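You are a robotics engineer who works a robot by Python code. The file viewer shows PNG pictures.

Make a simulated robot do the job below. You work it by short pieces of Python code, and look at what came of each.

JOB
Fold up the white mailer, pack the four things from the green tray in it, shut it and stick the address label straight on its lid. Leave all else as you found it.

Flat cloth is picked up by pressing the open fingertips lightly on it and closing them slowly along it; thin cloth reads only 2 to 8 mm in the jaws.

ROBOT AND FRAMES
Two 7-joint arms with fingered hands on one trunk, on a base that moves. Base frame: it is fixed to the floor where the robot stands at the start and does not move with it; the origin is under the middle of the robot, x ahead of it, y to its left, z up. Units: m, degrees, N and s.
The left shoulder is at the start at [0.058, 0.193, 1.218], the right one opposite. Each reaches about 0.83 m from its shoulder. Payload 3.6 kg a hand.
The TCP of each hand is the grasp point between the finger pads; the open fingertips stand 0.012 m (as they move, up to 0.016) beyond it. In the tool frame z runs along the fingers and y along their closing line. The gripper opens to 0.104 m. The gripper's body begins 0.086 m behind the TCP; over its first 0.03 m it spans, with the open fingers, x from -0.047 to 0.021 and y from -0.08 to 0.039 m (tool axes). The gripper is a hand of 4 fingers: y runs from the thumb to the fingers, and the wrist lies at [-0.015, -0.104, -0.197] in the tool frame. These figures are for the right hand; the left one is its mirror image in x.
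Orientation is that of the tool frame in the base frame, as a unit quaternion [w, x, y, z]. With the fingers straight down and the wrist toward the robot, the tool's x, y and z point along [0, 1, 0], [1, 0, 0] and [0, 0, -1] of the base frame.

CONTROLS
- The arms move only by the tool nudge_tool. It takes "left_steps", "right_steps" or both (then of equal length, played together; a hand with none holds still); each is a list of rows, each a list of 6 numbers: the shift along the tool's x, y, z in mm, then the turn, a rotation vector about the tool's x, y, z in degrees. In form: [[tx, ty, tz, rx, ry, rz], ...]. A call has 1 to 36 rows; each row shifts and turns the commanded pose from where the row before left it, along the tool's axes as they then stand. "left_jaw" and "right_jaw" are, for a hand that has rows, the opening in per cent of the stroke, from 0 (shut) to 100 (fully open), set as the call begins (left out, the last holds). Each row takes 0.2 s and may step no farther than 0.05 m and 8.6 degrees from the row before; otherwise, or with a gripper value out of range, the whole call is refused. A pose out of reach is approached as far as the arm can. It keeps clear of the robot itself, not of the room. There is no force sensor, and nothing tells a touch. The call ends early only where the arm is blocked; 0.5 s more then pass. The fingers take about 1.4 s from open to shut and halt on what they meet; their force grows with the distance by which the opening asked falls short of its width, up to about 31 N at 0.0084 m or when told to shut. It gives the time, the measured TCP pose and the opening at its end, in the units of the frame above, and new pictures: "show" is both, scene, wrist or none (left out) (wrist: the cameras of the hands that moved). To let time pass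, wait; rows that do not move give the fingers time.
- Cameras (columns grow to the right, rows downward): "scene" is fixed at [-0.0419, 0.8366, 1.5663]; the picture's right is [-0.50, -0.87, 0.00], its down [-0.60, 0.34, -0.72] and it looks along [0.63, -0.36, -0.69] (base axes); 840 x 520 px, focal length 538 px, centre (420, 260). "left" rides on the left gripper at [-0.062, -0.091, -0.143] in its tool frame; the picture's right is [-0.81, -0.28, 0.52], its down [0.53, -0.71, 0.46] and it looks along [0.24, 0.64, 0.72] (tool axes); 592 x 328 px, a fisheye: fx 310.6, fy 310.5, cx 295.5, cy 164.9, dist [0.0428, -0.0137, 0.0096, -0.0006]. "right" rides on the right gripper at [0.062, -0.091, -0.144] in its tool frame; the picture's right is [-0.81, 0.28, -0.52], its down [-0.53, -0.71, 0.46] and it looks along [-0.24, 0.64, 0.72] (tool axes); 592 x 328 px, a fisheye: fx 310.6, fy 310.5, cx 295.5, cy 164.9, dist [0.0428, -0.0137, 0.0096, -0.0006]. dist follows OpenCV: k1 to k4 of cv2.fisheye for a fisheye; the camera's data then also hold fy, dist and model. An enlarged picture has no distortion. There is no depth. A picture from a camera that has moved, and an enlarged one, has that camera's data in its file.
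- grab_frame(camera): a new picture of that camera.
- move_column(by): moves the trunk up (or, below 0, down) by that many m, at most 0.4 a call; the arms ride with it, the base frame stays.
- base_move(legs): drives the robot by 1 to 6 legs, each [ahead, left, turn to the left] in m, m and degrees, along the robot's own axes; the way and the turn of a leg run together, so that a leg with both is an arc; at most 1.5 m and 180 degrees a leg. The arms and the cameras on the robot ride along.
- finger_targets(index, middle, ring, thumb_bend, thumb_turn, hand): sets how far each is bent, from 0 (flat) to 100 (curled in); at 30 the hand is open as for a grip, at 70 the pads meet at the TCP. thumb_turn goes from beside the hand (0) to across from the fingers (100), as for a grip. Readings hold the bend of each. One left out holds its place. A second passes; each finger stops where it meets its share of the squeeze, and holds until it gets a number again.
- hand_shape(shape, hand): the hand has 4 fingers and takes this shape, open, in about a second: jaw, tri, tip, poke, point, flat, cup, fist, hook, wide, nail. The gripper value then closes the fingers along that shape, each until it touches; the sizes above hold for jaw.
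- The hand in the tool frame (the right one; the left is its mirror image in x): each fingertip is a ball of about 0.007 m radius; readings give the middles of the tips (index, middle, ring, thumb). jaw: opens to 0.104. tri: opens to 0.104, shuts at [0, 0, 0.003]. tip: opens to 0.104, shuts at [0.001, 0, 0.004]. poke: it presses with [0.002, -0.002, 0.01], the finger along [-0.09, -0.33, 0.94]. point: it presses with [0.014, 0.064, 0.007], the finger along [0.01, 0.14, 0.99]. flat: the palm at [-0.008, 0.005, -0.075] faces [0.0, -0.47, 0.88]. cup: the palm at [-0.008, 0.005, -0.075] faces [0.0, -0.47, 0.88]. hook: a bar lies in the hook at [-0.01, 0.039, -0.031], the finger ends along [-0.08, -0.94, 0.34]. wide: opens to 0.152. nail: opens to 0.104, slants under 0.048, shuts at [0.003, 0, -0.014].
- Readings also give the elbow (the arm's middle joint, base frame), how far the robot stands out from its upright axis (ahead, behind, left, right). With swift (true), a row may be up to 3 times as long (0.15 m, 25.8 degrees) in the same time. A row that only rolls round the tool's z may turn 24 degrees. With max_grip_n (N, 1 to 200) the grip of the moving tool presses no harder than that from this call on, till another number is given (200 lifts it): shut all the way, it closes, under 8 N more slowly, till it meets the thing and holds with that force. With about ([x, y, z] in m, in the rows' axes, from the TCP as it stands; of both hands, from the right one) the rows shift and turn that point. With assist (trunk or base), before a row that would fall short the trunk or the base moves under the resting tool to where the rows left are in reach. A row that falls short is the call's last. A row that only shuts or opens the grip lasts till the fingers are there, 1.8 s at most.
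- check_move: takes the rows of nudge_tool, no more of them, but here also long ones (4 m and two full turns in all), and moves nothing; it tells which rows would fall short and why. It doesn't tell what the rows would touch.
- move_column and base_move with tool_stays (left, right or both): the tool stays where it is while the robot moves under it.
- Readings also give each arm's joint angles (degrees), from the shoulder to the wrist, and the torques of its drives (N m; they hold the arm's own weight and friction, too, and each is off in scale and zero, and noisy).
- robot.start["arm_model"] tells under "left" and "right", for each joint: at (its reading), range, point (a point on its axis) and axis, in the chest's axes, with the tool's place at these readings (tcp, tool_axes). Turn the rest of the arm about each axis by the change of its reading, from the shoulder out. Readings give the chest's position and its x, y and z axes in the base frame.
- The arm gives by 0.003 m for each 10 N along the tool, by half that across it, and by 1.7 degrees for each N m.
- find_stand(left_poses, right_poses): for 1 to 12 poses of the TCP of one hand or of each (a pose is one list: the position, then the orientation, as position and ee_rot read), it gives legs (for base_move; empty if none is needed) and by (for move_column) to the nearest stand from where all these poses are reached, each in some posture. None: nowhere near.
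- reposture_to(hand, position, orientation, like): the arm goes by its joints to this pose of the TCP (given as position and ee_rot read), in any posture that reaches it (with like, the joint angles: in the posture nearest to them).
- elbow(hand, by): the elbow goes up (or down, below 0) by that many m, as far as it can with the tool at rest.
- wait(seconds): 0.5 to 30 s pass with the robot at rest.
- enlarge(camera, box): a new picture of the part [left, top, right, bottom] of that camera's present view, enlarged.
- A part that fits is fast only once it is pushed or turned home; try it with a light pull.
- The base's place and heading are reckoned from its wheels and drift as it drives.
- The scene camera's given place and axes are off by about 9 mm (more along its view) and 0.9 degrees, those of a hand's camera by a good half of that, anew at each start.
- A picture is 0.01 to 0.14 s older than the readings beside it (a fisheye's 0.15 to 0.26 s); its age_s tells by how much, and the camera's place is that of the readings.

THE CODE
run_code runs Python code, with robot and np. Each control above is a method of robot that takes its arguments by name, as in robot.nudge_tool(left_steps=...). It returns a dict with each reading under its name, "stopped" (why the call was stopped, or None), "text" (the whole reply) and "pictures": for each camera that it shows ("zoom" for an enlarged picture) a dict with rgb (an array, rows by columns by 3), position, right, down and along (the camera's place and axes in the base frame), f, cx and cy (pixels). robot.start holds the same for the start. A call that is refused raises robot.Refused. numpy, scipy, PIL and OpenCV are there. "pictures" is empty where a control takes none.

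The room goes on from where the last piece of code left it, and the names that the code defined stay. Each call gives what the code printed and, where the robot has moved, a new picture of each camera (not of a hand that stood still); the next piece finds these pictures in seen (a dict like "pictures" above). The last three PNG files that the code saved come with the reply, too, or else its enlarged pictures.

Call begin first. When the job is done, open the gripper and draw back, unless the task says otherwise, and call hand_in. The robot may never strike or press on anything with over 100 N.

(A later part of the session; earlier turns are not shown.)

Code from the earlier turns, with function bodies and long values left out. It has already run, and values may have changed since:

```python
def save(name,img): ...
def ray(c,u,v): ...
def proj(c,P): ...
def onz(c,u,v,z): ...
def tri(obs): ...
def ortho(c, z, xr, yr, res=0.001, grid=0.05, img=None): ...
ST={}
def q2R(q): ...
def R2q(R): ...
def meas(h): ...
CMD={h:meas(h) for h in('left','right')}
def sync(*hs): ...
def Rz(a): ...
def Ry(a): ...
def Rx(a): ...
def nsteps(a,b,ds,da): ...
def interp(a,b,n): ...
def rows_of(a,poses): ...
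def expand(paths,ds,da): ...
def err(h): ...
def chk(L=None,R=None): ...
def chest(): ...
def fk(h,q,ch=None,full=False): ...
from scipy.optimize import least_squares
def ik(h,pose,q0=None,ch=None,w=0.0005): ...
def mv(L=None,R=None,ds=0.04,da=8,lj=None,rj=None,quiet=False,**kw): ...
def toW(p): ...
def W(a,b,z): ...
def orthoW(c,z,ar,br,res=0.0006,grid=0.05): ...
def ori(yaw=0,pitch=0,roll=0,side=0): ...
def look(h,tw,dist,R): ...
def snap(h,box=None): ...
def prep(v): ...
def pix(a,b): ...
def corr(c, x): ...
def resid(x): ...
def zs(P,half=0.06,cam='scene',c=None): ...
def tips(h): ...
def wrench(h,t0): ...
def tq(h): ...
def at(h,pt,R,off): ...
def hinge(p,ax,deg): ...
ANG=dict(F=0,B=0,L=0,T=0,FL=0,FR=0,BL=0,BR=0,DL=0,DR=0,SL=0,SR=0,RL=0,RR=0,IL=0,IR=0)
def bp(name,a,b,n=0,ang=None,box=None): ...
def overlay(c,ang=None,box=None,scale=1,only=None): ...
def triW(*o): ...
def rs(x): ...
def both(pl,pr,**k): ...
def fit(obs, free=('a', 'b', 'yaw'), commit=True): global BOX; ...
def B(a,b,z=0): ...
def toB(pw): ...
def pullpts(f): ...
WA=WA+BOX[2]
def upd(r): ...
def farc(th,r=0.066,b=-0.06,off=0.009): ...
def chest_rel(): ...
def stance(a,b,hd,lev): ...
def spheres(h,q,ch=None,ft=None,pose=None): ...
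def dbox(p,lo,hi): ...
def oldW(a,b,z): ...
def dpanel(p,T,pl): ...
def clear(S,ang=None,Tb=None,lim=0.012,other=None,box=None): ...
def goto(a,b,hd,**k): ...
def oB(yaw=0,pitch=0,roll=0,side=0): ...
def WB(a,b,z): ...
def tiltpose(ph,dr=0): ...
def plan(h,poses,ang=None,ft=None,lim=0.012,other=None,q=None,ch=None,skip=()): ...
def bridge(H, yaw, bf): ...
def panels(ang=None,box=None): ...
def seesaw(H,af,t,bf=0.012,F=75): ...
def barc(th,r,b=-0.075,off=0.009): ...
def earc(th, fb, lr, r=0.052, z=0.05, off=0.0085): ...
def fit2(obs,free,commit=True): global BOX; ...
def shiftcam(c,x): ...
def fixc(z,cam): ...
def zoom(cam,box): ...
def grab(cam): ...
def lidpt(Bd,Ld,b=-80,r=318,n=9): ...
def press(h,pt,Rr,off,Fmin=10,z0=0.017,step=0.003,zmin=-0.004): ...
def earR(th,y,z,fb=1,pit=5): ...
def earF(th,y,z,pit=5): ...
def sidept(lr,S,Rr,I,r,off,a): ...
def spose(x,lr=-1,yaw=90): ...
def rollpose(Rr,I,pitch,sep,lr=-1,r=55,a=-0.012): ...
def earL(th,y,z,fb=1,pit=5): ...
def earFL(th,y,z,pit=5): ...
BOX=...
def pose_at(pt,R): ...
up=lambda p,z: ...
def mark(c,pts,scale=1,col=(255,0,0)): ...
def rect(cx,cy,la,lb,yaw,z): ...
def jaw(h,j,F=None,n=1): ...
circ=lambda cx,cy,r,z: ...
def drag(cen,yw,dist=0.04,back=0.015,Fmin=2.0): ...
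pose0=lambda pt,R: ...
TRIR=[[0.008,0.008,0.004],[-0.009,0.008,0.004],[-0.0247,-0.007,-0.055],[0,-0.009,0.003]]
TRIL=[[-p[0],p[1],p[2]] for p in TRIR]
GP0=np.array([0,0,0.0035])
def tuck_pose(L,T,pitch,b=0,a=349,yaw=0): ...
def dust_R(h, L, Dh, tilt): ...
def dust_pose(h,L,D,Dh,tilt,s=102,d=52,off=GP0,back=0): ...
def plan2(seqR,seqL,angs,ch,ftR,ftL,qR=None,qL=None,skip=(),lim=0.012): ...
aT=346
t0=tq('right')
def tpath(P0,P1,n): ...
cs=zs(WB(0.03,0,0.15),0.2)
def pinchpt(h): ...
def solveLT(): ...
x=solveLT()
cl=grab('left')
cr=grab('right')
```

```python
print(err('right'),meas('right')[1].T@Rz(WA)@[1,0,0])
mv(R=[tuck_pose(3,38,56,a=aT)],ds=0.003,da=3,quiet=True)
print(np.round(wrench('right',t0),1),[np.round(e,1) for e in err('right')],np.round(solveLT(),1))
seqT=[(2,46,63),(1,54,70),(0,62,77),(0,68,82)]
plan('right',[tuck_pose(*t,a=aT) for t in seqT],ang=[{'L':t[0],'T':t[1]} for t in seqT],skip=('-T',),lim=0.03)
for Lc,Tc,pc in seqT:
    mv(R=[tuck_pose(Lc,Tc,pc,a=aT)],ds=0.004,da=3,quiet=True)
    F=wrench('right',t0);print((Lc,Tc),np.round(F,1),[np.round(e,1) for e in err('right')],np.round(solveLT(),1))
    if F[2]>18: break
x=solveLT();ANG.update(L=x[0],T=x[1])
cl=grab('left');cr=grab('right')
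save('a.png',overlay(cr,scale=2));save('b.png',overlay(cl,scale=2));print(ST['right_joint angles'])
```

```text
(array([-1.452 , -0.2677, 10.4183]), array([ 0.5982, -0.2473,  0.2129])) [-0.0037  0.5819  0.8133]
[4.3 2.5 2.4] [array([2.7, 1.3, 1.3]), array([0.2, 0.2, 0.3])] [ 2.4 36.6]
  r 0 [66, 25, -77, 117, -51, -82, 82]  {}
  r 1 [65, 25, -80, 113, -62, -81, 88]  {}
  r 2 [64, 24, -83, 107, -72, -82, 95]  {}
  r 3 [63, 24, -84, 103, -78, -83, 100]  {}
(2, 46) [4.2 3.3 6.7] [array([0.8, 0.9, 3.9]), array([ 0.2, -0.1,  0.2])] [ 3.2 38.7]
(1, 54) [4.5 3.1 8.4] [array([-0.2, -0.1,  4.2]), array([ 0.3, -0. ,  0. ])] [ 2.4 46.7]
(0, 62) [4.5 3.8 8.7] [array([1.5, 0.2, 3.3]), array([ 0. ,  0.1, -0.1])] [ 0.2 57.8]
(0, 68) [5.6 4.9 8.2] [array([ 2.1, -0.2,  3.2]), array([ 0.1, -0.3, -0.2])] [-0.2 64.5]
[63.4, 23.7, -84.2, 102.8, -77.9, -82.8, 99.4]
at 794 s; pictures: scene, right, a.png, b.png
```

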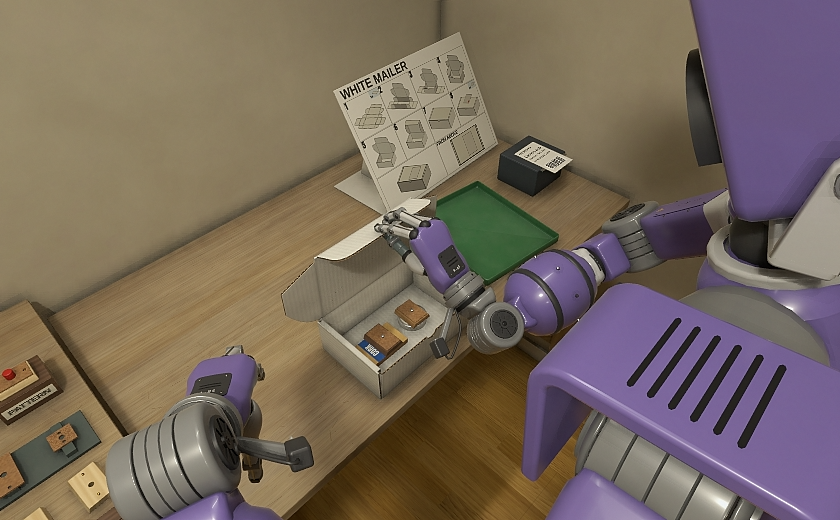

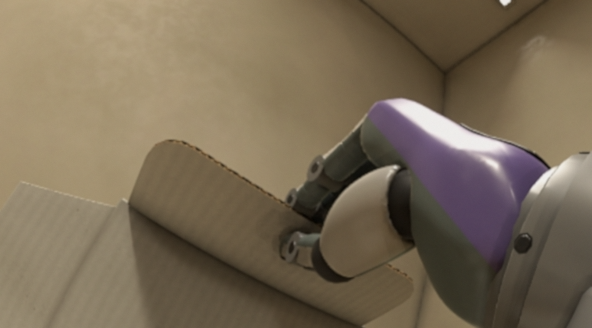

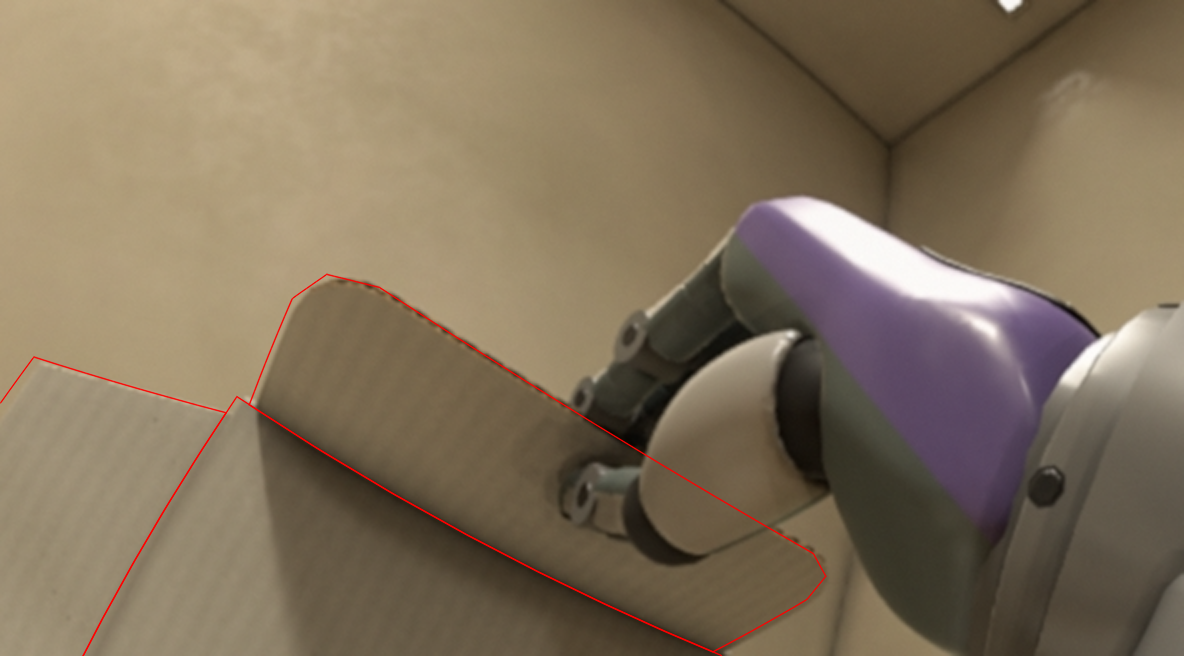

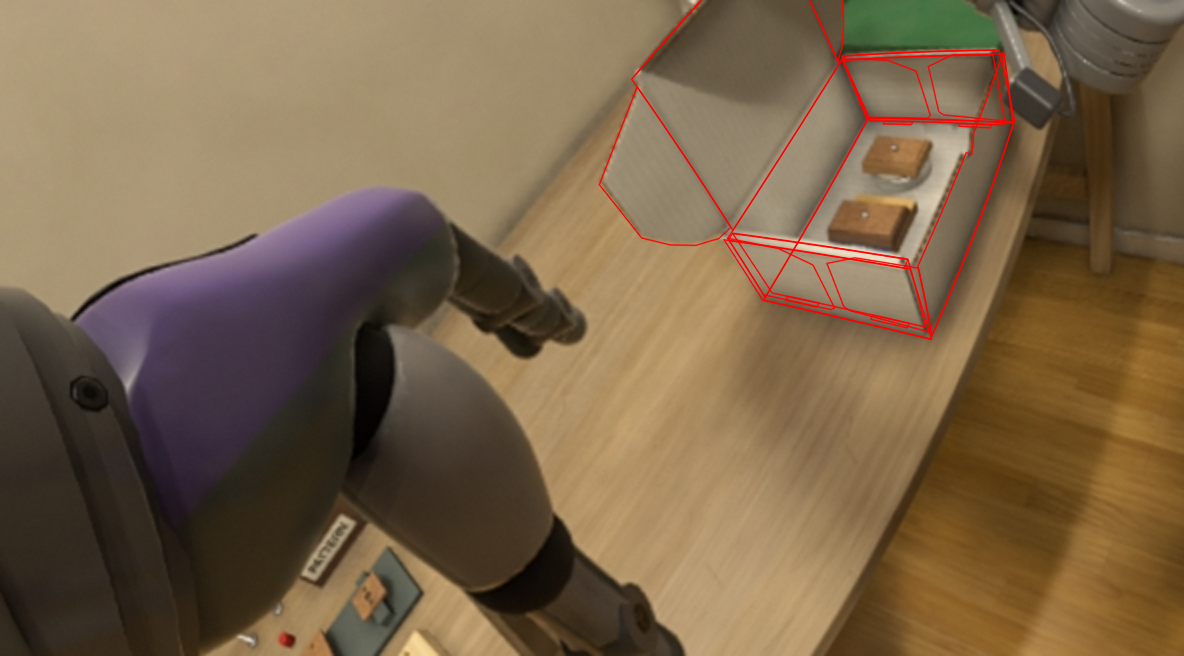

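```python
seqT=[(0,74,88),(0,80,93),(2,100,93)]
plan('right',[tuck_pose(*t,a=aT) for t in seqT],ang=[{'L':t[0],'T':t[1]} for t in seqT],skip=('-T',),lim=0.04)
for Lc,Tc,pc in seqT[:2]:
    mv(R=[tuck_pose(Lc,Tc,pc,a=aT)],ds=0.004,da=3,quiet=True)
    print((Lc,Tc),[np.round(e,1) for e in err('right')],np.round(solveLT(),1))
jaw('right',9,200);print(ST['right_fingertips'])
ft=np.array(ST['right_fingertips']);FC=(ft[0]+ft[1])/2
def tuckF(L,T,pitch,a=aT,b=0,yaw=0): return at('right',bp('T',a,b,-7.3,{'L':L,'T':T}),oB(yaw,pitch),FC)
def solveF(a=aT):
    p=tips('right')[:2].mean(0);return least_squares(lambda x:(bp('T',a,0,-7.3,{'L':x[0],'T':x[1]})-p)[[0,2]]*1000,[3,80]).x
print(solveF())
mv(R=[tuckF(1,86,93)],ds=0.004,quiet=True);print(solveF())
x=solveF();ANG.update(L=x[0],T=x[1])
cl=grab('left');cr=grab('right')
save('a.png',overlay(cr,scale=2));save('b.png',overlay(cl,scale=2));print(ST['right_joint angles'])
```

```text
r 0 [63, 23, -86, 96, -85, -85, 106]  {}
  r 1 [63, 21, -87, 90, -91, -88, 110]  {}
  r 2 [61, 20, -88, 87, -92, -89, 113]  {'flange-F': 38, 'cam-F': 39}
(0, 74) [array([ 1.3, -1.2,  1. ]), array([ 0.3, -0.3,  0.2])] [-0.2 73. ]
(0, 80) [array([ 1.8, -0.2,  2.4]), array([ 0. , -0. , -0.2])] [-0.4 77.8]
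jaw right 0.0096 None
[[0.0092, 0.0102, 0.0047], [-0.0077, 0.0112, 0.004], [-0.0261, -0.0037, -0.0648], [0.0002, -0.0109, 0.0029]]
[-0.0496 75.7369]
[ 0.7963 86.1158]
[62.7, 20.6, -88.7, 89.3, -90.6, -89.2, 111.1]
at 801 s; pictures: scene, right, a.png, b.png
```

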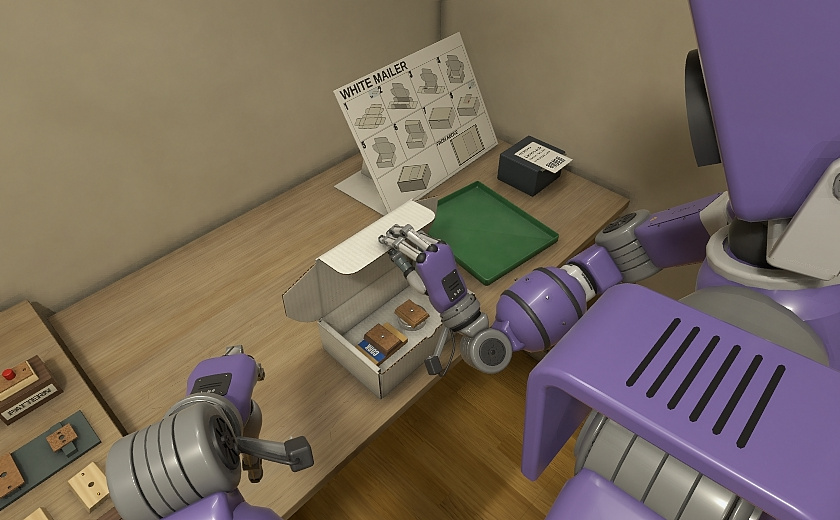

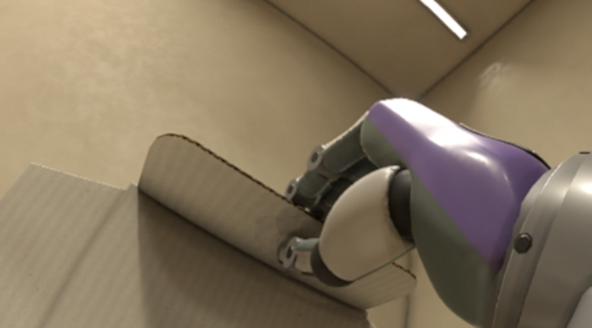

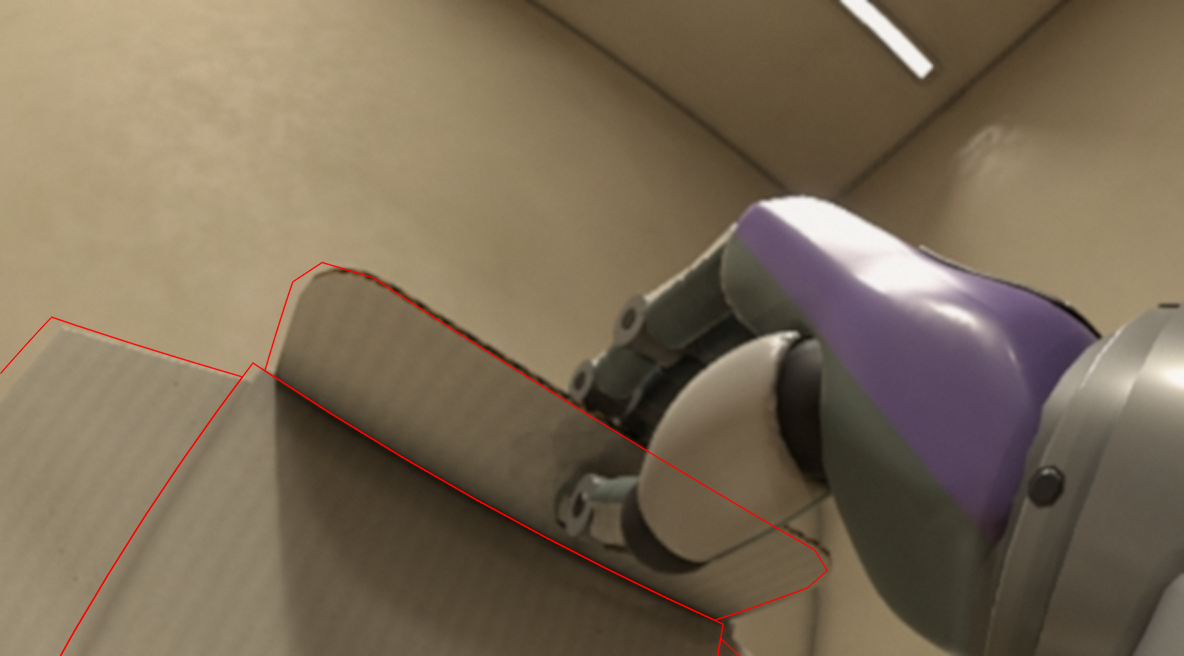

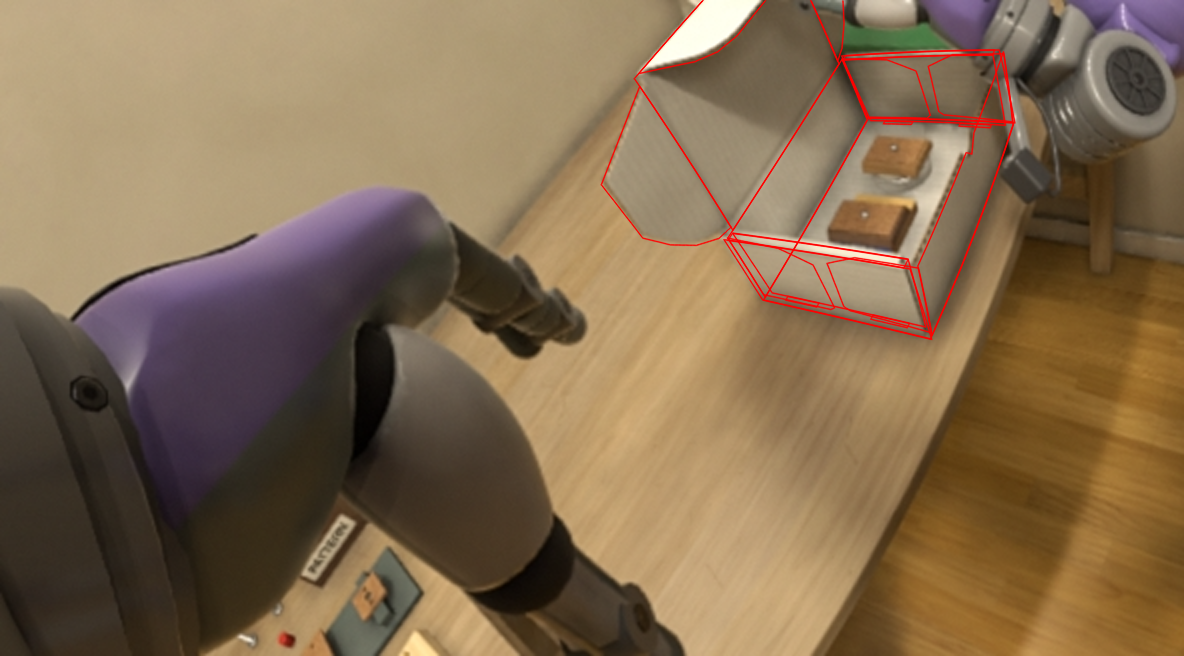

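```python
mv(R=[tuckF(1,92,93),tuckF(1,98,93),tuckF(1,104,93)],ds=0.004,quiet=True);x=solveF();print(x)
cl=grab('left');save('a.png',overlay(cl,{'L':x[0],'T':x[1]},scale=2))
upd(robot.wait(seconds=1))
mv(R=[tuckF(1,92,92),tuckF(1,80,88),tuckF(0,70,80),tuckF(0,64,74)],ds=0.005,da=4,quiet=True)
jaw('right',40)
p,R_=CMD['right']
mv(R=[(p-R_[:,2]*0.05,R_)],ds=0.012)
cl=grab('left');cr=grab('right');ANG.update(L=0,T=65)
save('b.png',overlay(cl,scale=2));save('c.png',overlay(cr,scale=2))
```

```text
[ -0.129  104.1769]
jaw right 0.0416 None
right W [ 0.0289 -0.1127  0.2565] err [ 2.  -1.4  1.3] [ 0.  -0.1 -0.2] w 0.0416 J [61.0, 26.3, -84.3, 118.3, -70.8, -86.1, 86.4]
at 814 s; pictures: scene, right, a.png, b.png, c.png
```

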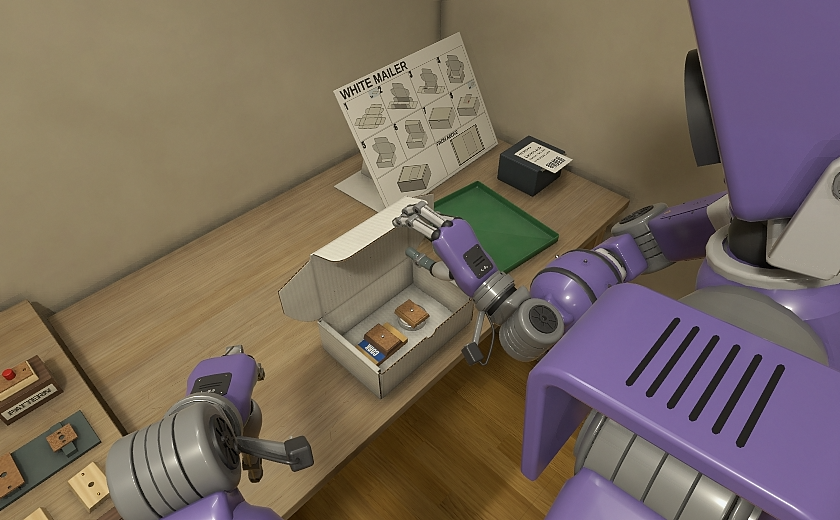

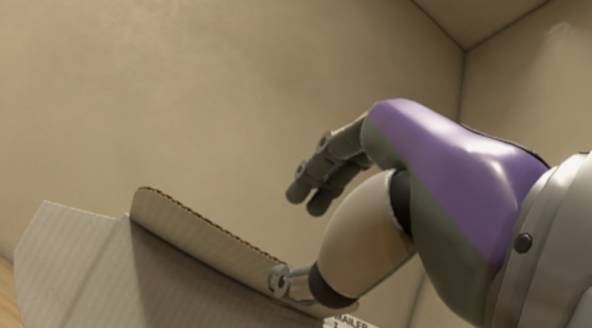

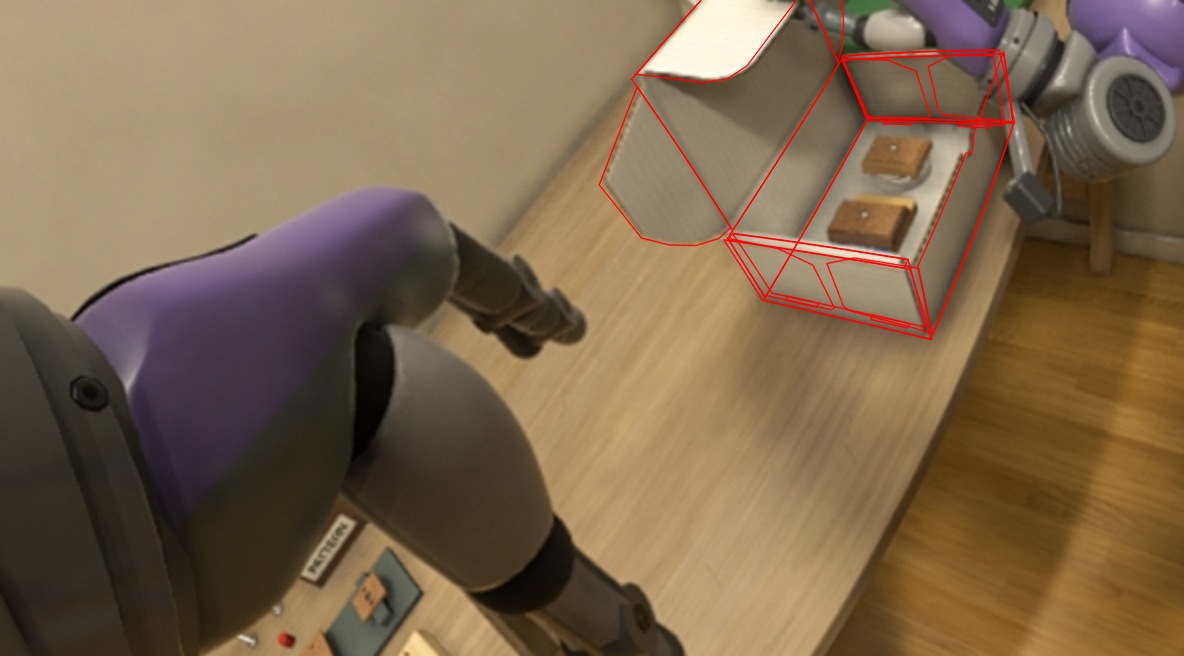

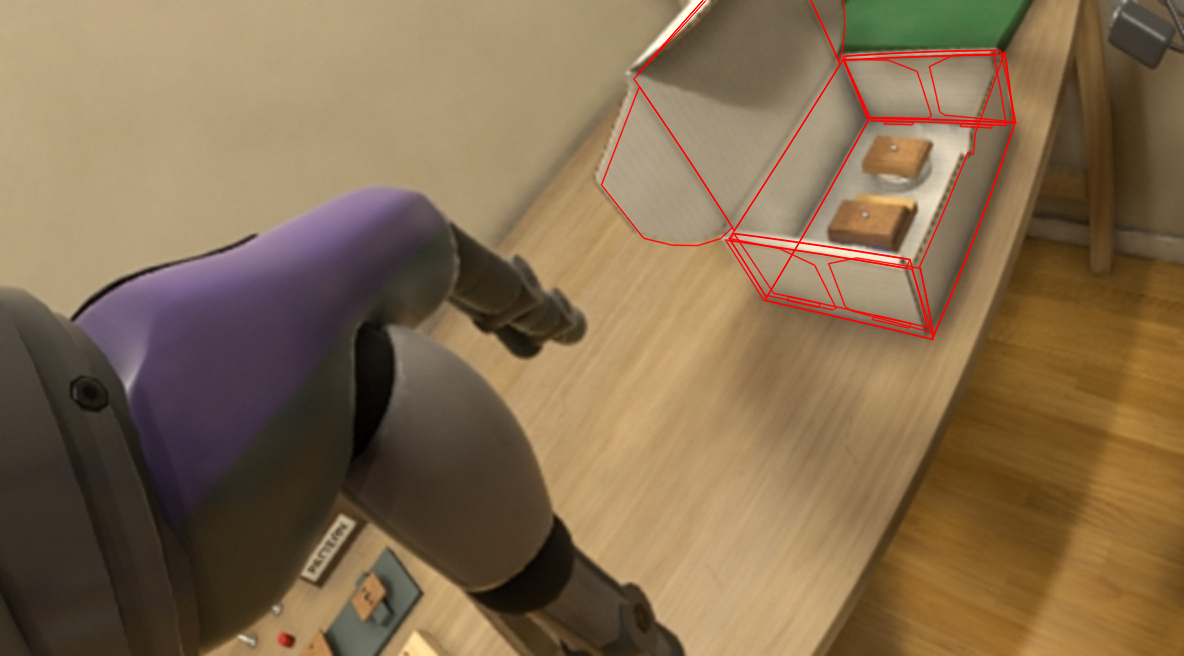

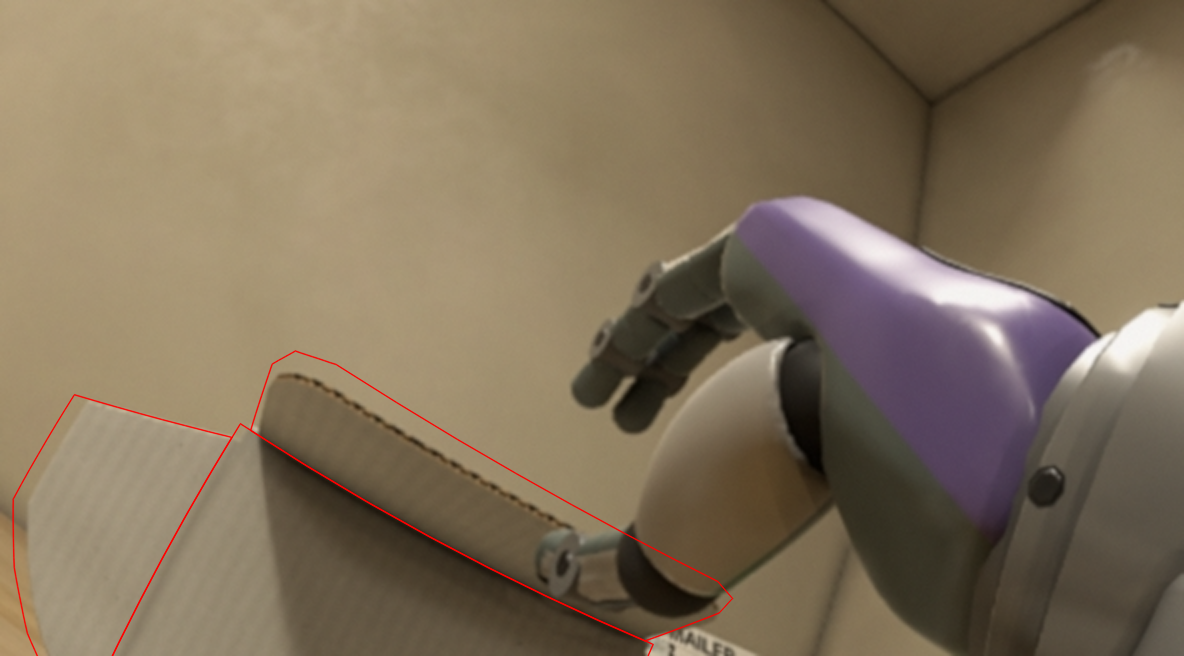

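```python
ANG.update(L=-2,T=70,DL=0,DR=0);BOX[0]=0.0542
def lin(a,b,n): return interp(a,b,n)
ftR=ST['right_fingertips'];ftL=[[-p[0],p[1],p[2]] for p in ftR]
tl=18
preR=dust_pose('right',-2,0,-8,tl,back=0.05);preL=dust_pose('left',-2,0,-8,tl,back=0.05)
midR=at('right',(0.03,-0.30,0.23),dust_R('right',-2,35,35),GP0);midL=at('left',(0.03,0.10,0.23),dust_R('left',-2,35,35),GP0)
sR=interp(CMD['right'],midR,4)+interp(midR,preR,3);sL=interp(CMD['left'],midL,4)+interp(midL,preL,3)
qR,qL=plan2(sR,sL,[None]*7,None,ftR,ftL,lim=0.03)
Ds=[(-2,0,-8,tl),(0,30,22,tl),(0,66,58,tl),(0,100,60,tl)]
plan2([dust_pose('right',*d) for d in Ds],[dust_pose('left',*d) for d in Ds],[{'L':d[0],'DL':d[1],'DR':d[1]} for d in Ds],None,TRIR,TRIL,qR=qR,qL=qL,skip=('-DR','-DL'),lim=0.04)
def chk(L=None,R=None):
    a={}
    for h,p in(('left',L),('right',R)):
        if p is not None: a[h+'_steps']=rows_of(CMD[h],p)
    r=robot.check_move(**a);print(r['text'][:900])
chk(L=sL+[dust_pose('left',*d) for d in Ds],R=sR+[dust_pose('right',*d) for d in Ds])
```

```text
r 0 [58, 35, -76, 130, -55, -86, 96]  {'midtip-T': 23, 'idxtip-T': 27}
  l 0 [19, 51, 23, 125, 74, -72, 5]  {}
  r 1 [56, 46, -66, 138, -34, -82, 108]  {'idxtip-T': 22, 'midtip-T': 26}
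  l 1 [20, 44, 20, 128, 64, -70, 26]  {}
  r 2 [54, 61, -55, 141, -8, -70, 123]  {}
  l 2 [22, 35, 16, 131, 50, -70, 48]  {}
  r 3 [53, 77, -47, 136, 16, -48, 133]  {}
  l 3 [24, 24, 11, 134, 34, -73, 67]  {}
  r 4 [63, 76, -58, 117, 40, -19, 109]  {}
  l 4 [30, 29, 10, 116, 58, -64, 51]  {}
  r 5 [65, 65, -56, 93, 129, -23, 14]  {'idxtip-DR': 26, 'midtip-DR': 26}
  l 5 [41, 31, 5, 92, 81, -64, 27]  {}
  r 6 [70, 47, -47, 59, 138, -56, -8]  {}
  l 6 [60, 27, -1, 58, 94, -76, 2]  {}
  r 0 [67, 46, -49, 67, 137, -47, -6]  {}
  l 0 [55, 24, -2, 66, 92, -71, 6]  {}
  r 1 [69, 64, -75, 106, 138, 15, 9]  {}
  l 1 [29, 21, 1, 106, 60, -42, 43]  {}
  r 2 [70, 49, -85, 122, 154, 80, -5]  {}
  l 2 [16, -21, 3, 122, -8, -36, 66]  {}
  r 3 [70, 42, -85, 121, 154, 87, -7]  {'idxtip-L': 36, 'idx-T': 39}
  l 3 [14, -21, -5, 121, -24, -35, 80]  {'idxtip-L': 36, 'idx-T': 39}
left hand would fall short: row 11 (row 11: the arm would meet the robot's body; short by 0.029 m and 2.0 degrees; the last pose is in reach with the trunk moved by -0.05 m; with assist the robot looks for a place from which the rows are in reach)
left fingertips at the last pose, as now bent (base frame): [[0.528, 0.712, 0.965], [0.524, 0.718, 0.949], [0.45, 0.667, 0.952], [0.5, 0.603, 0.959]]
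right fingertips at the last pose, as now bent (base frame): [[0.598, 0.462, 0.966], [0.595, 0.459, 0.95], [0.529, 0.436, 0.952], [0.555, 0.497, 0.958]]
at 816 s; pictures: scene
```

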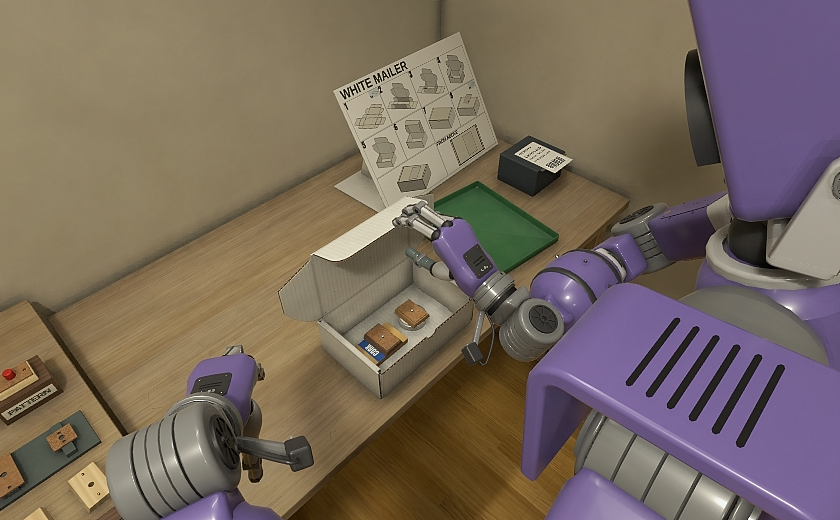

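```python
m1=at('right',(0.02,-0.26,0.27),CMD['right'][1],GP0)
plan('right',interp(CMD['right'],m1,2),lim=0.03)
mv(R=[m1],ds=0.03)
upd(robot.move_column(by=-0.05));sync()
print(toW(ST['right_elbow']),toW(ST['left_elbow']))
upd(robot.elbow(hand='right',by=-0.06));print(ST['right_joint angles'],toW(ST['right_elbow']));sync()
midR=at('right',(0.05,-0.33,0.22),dust_R('right',-2,25,30),GP0);midL=at('left',(0.05,0.11,0.22),dust_R('left',-2,25,30),GP0)
sR=interp(CMD['right'],midR,4)+interp(midR,preR,3);sL=interp(CMD['left'],midL,4)+interp(midL,preL,3)
qR,qL=plan2(sR,sL,[None]*7,None,ftR,ftL,lim=0.03)
plan2([dust_pose('right',*d) for d in Ds],[dust_pose('left',*d) for d in Ds],[{'L':d[0],'DL':d[1],'DR':d[1]} for d in Ds],None,TRIR,TRIL,qR=qR,qL=qL,skip=('-DR','-DL'),lim=0.04)
chk(L=sL+[dust_pose('left',*d) for d in Ds],R=sR+[dust_pose('right',*d) for d in Ds])
```

```text
r 0 [60, 41, -83, 127, -70, -84, 92]  {}
  r 1 [60, 57, -82, 133, -70, -81, 101]  {}
right W [ 0.0203 -0.2626  0.2721] err [ 4.3 -1.3  1.1] [-0. -0.  0.] w 0.0416 J [59.3, 57.0, -81.3, 133.0, -69.4, -80.6, 101.6]
[-0.3898 -0.4904  0.1333] [-0.4041  0.3567  0.237 ]
[9.4, 11.9, -12.2, 135.5, -76.0, -17.6, 76.2] [-0.4582 -0.3626  0.0879]
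  r 0 [15, 27, -12, 142, -35, -38, 66] IKERR 0.001 {}
  l 0 [18, 59, 26, 124, 83, -67, 4]  {}
  r 1 [21, 37, -5, 142, -3, -48, 72] IKERR 0.008 {}
  l 1 [22, 56, 21, 124, 79, -62, 24]  {}
  r 2 [24, 48, 3, 139, 26, -52, 80]  {}
  l 2 [26, 51, 16, 126, 70, -59, 47]  {}
  r 3 [26, 58, 7, 128, 57, -47, 80]  {}
  l 3 [30, 44, 11, 128, 57, -60, 70]  {}
  r 4 [38, 60, -7, 113, 83, -39, 56]  {}
  l 4 [38, 45, 4, 112, 76, -54, 52]  {}
  r 5 [51, 51, -13, 94, 102, -50, 30]  {}
  l 5 [50, 42, -3, 94, 93, -59, 31]  {}
  r 6 [65, 41, -17, 71, 111, -65, 11]  {}
  l 6 [64, 36, -8, 71, 103, -71, 13]  {}
  r 0 [61, 39, -19, 78, 108, -59, 15]  {}
  l 0 [60, 33, -10, 78, 99, -65, 17]  {}
  r 1 [37, 45, -14, 115, 50, -30, 77]  {}
  l 1 [35, 35, -6, 115, 54, -39, 65]  {}
  r 2 [25, 1, -11, 132, -22, -55, 96]  {}
  l 2 [24, -7, -8, 132, -19, -52, 87]  {}
  r 3 [24, -6, -16, 131, -31, -55, 98]  {'idxtip-L': 36, 'idx-T': 39}
  l 3 [22, -13, -13, 131, -29, -50, 88]  {'idxtip-L': 36, 'idx-T': 39}
every row is in reach
left fingertips at the last pose, as now bent (base frame): [[0.53, 0.713, 0.966], [0.526, 0.719, 0.949], [0.452, 0.667, 0.952], [0.502, 0.603, 0.959]]
right fingertips at the last pose, as now bent (base frame): [[0.597, 0.461, 0.965], [0.593, 0.458, 0.949], [0.526, 0.436, 0.952], [0.552, 0.497, 0.958]]
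at 824 s; pictures: scene, right, left
```

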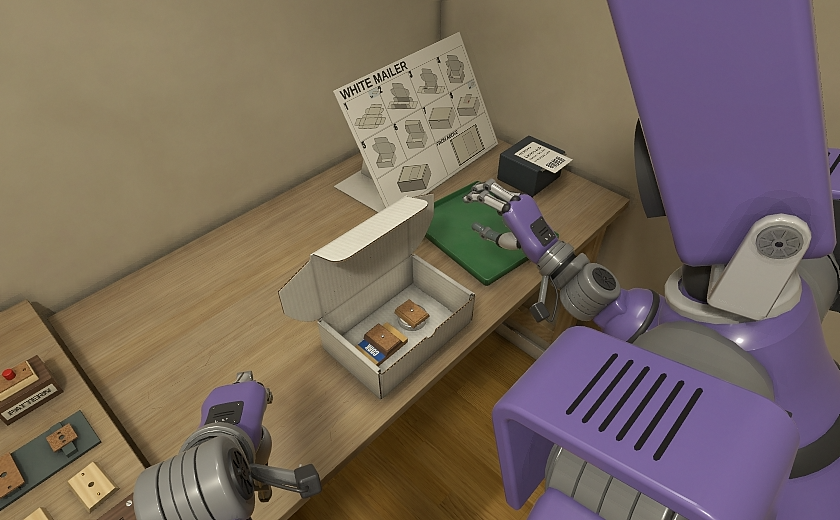

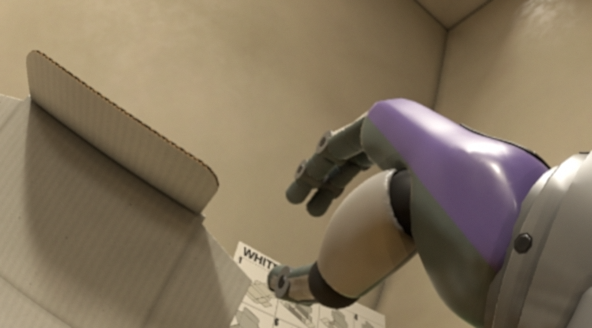

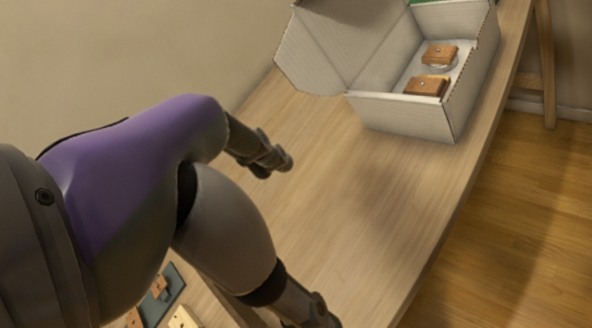

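```python
m1=at('right',(0.09,-0.36,0.25),CMD['right'][1],GP0)
midR=at('right',(0.09,-0.35,0.22),dust_R('right',-2,25,30),GP0)
sR=[m1]+interp(m1,midR,3)+interp(midR,preR,3);sL=interp(CMD['left'],midL,4)+interp(midL,preL,3)
qR,qL=plan2(sR,sL,[None]*7,None,ftR,ftL,lim=0.03)
mv(L=sL,R=sR,ds=0.03,da=7,lj=42,rj=42)
cl=grab('left');cr=grab('right')
save('a.png',overlay(cr,scale=2));save('b.png',overlay(cl,scale=2));print(toW(ST['right_elbow']),toW(ST['left_elbow']))
```

```text
r 0 [21, 29, -1, 127, -52, -18, 76]  {}
  l 0 [18, 59, 26, 124, 83, -67, 4]  {}
  r 1 [25, 48, -5, 132, -15, -38, 81]  {}
  l 1 [22, 56, 21, 124, 79, -62, 24]  {}
  r 2 [30, 61, -5, 129, 20, -40, 89]  {}
  l 2 [26, 51, 16, 126, 70, -59, 47]  {}
  r 3 [40, 72, -15, 118, 61, -32, 85]  {}
  l 3 [30, 44, 11, 128, 57, -60, 70]  {}
  r 4 [51, 67, -24, 105, 94, -31, 50]  {}
  l 4 [38, 45, 4, 112, 76, -54, 52]  {}
  r 5 [57, 56, -23, 90, 111, -45, 25]  {}
  l 5 [50, 42, -3, 94, 93, -59, 31]  {}
  r 6 [67, 45, -24, 71, 118, -61, 9]  {}
  l 6 [64, 36, -8, 71, 103, -71, 13]  {}
left W [0.1392 0.0968 0.1949] err [ 0.  -0.6  1.2] [-0.1 -0.6 -0.1] w 0.0429 J [63.6, 32.9, -4.5, 70.1, 99.0, -73.7, 12.6]
right W [ 0.1383 -0.3178  0.1933] err [-0.9 -0.7 -0.4] [ 0.  -0.1 -0.1] w 0.044 J [65.7, 43.9, -22.0, 71.3, 115.9, -62.2, 9.5]
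[-0.2219 -0.5116  0.2189] [-0.2129  0.2495  0.1841]
at 832 s; pictures: scene, right, left, a.png, b.png
```

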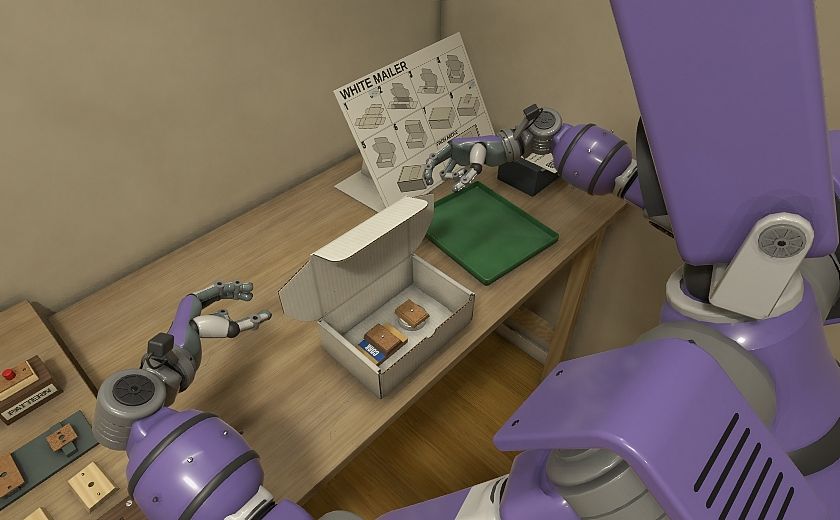

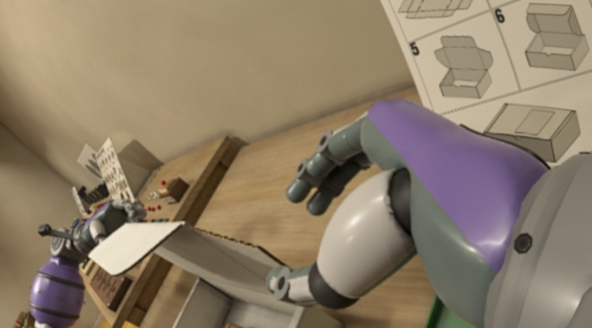

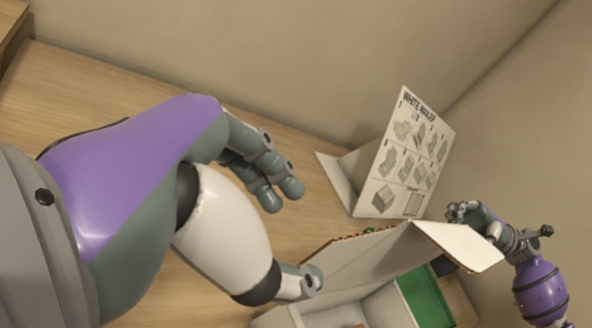

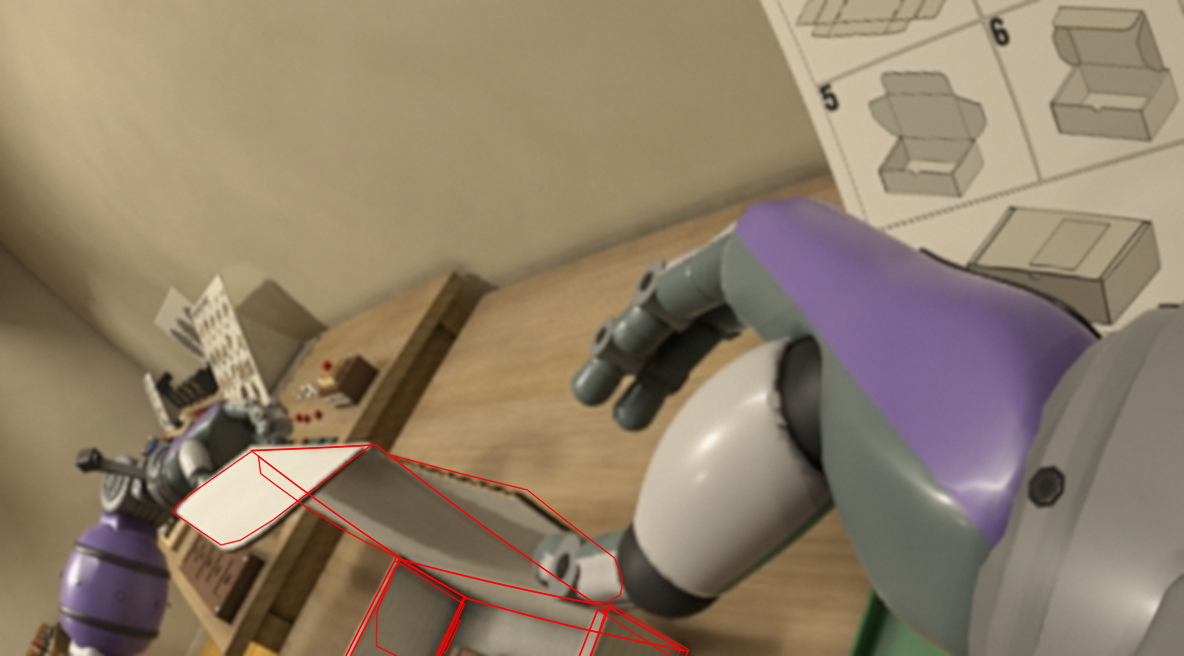

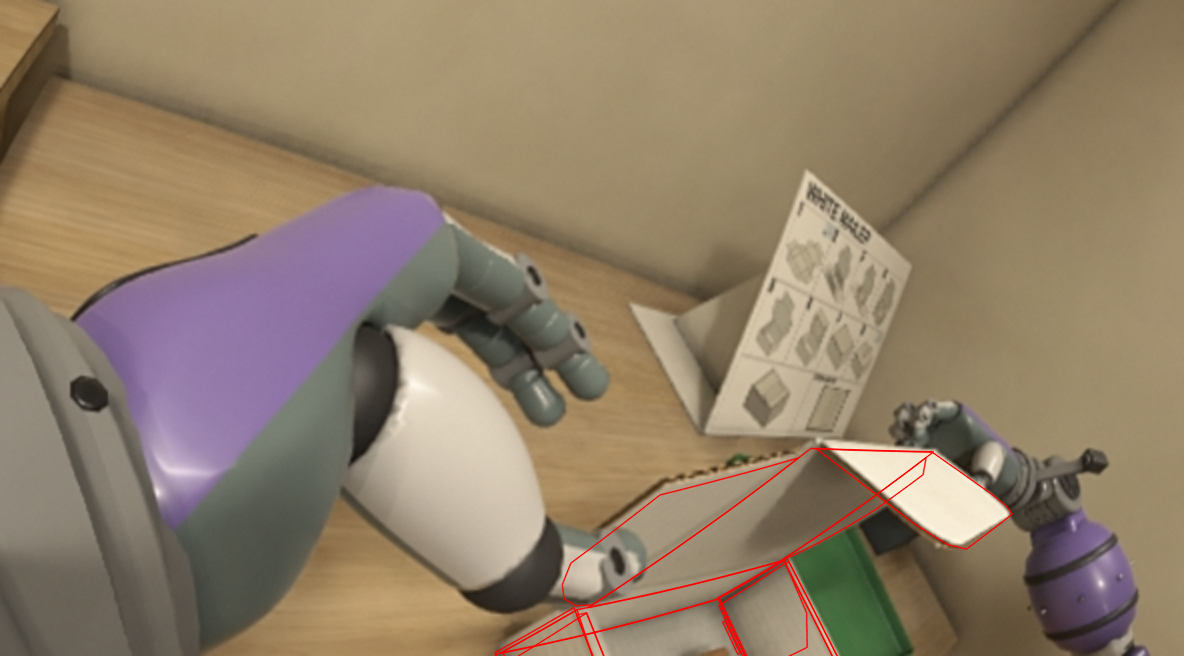

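```python
dg=50;sg=100
def dp(h,L,D,Dh,back=0): return dust_pose(h,L,D,Dh,tl,s=sg,d=dg,back=back)
mv(L=[dp('left',-2,-2,-9)],R=[dp('right',-2,0,-8)],ds=0.012)
upd(robot.nudge_tool(left_steps=[[0]*6],right_steps=[[0]*6],left_jaw=0,right_jaw=0,max_grip_n=12));print(ST['left_width'],ST['right_width'])
tL0,tR0=tq('left'),tq('right')
mv(L=[dp('left',-2,D,D-7.5) for D in(5,10,15,20,25,30)],R=[dp('right',-2,D,D-8) for D in(5,10,15,20,25,30)],ds=0.006,da=3)
ANG.update(DL=30,DR=30)
cl=grab('left');cr=grab('right');cs=zs(WB(0.03,0,0.13),0.2)
save('a.png',overlay(cr,scale=2));save('b.png',overlay(cl,scale=2));save('c.png',overlay(cs))
```

```text
left W [0.1347 0.0486 0.1768] err [0.6 0.5 0.4] [ 0.1 -0.3  0.1] w 0.0429 J [60.4, 29.3, -6.8, 75.7, 95.9, -69.3, 15.0]
right W [ 0.1324 -0.2687  0.1771] err [ 0.3 -0.3  0.6] [-0.  -0.1 -0.2] w 0.044 J [62.2, 41.7, -23.9, 78.6, 111.8, -55.2, 13.6]
0.0 0.0024
left W [0.1058 0.0438 0.179 ] err [-0.5  2.4  1.6] [ 0.2 -0.1  0.3] w 0.0017 J [35.8, 28.1, -1.2, 114.9, 52.4, -46.8, 61.5]
right W [ 0.1058 -0.2649  0.1786] err [ 1.3 -3.2  1.2] [ 0.2 -0.1 -0.4] w 0.0007 J [40.5, 50.0, -20.0, 114.7, 46.7, -28.0, 85.9]
at 840 s; pictures: scene, right, left, a.png, b.png, c.png
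```

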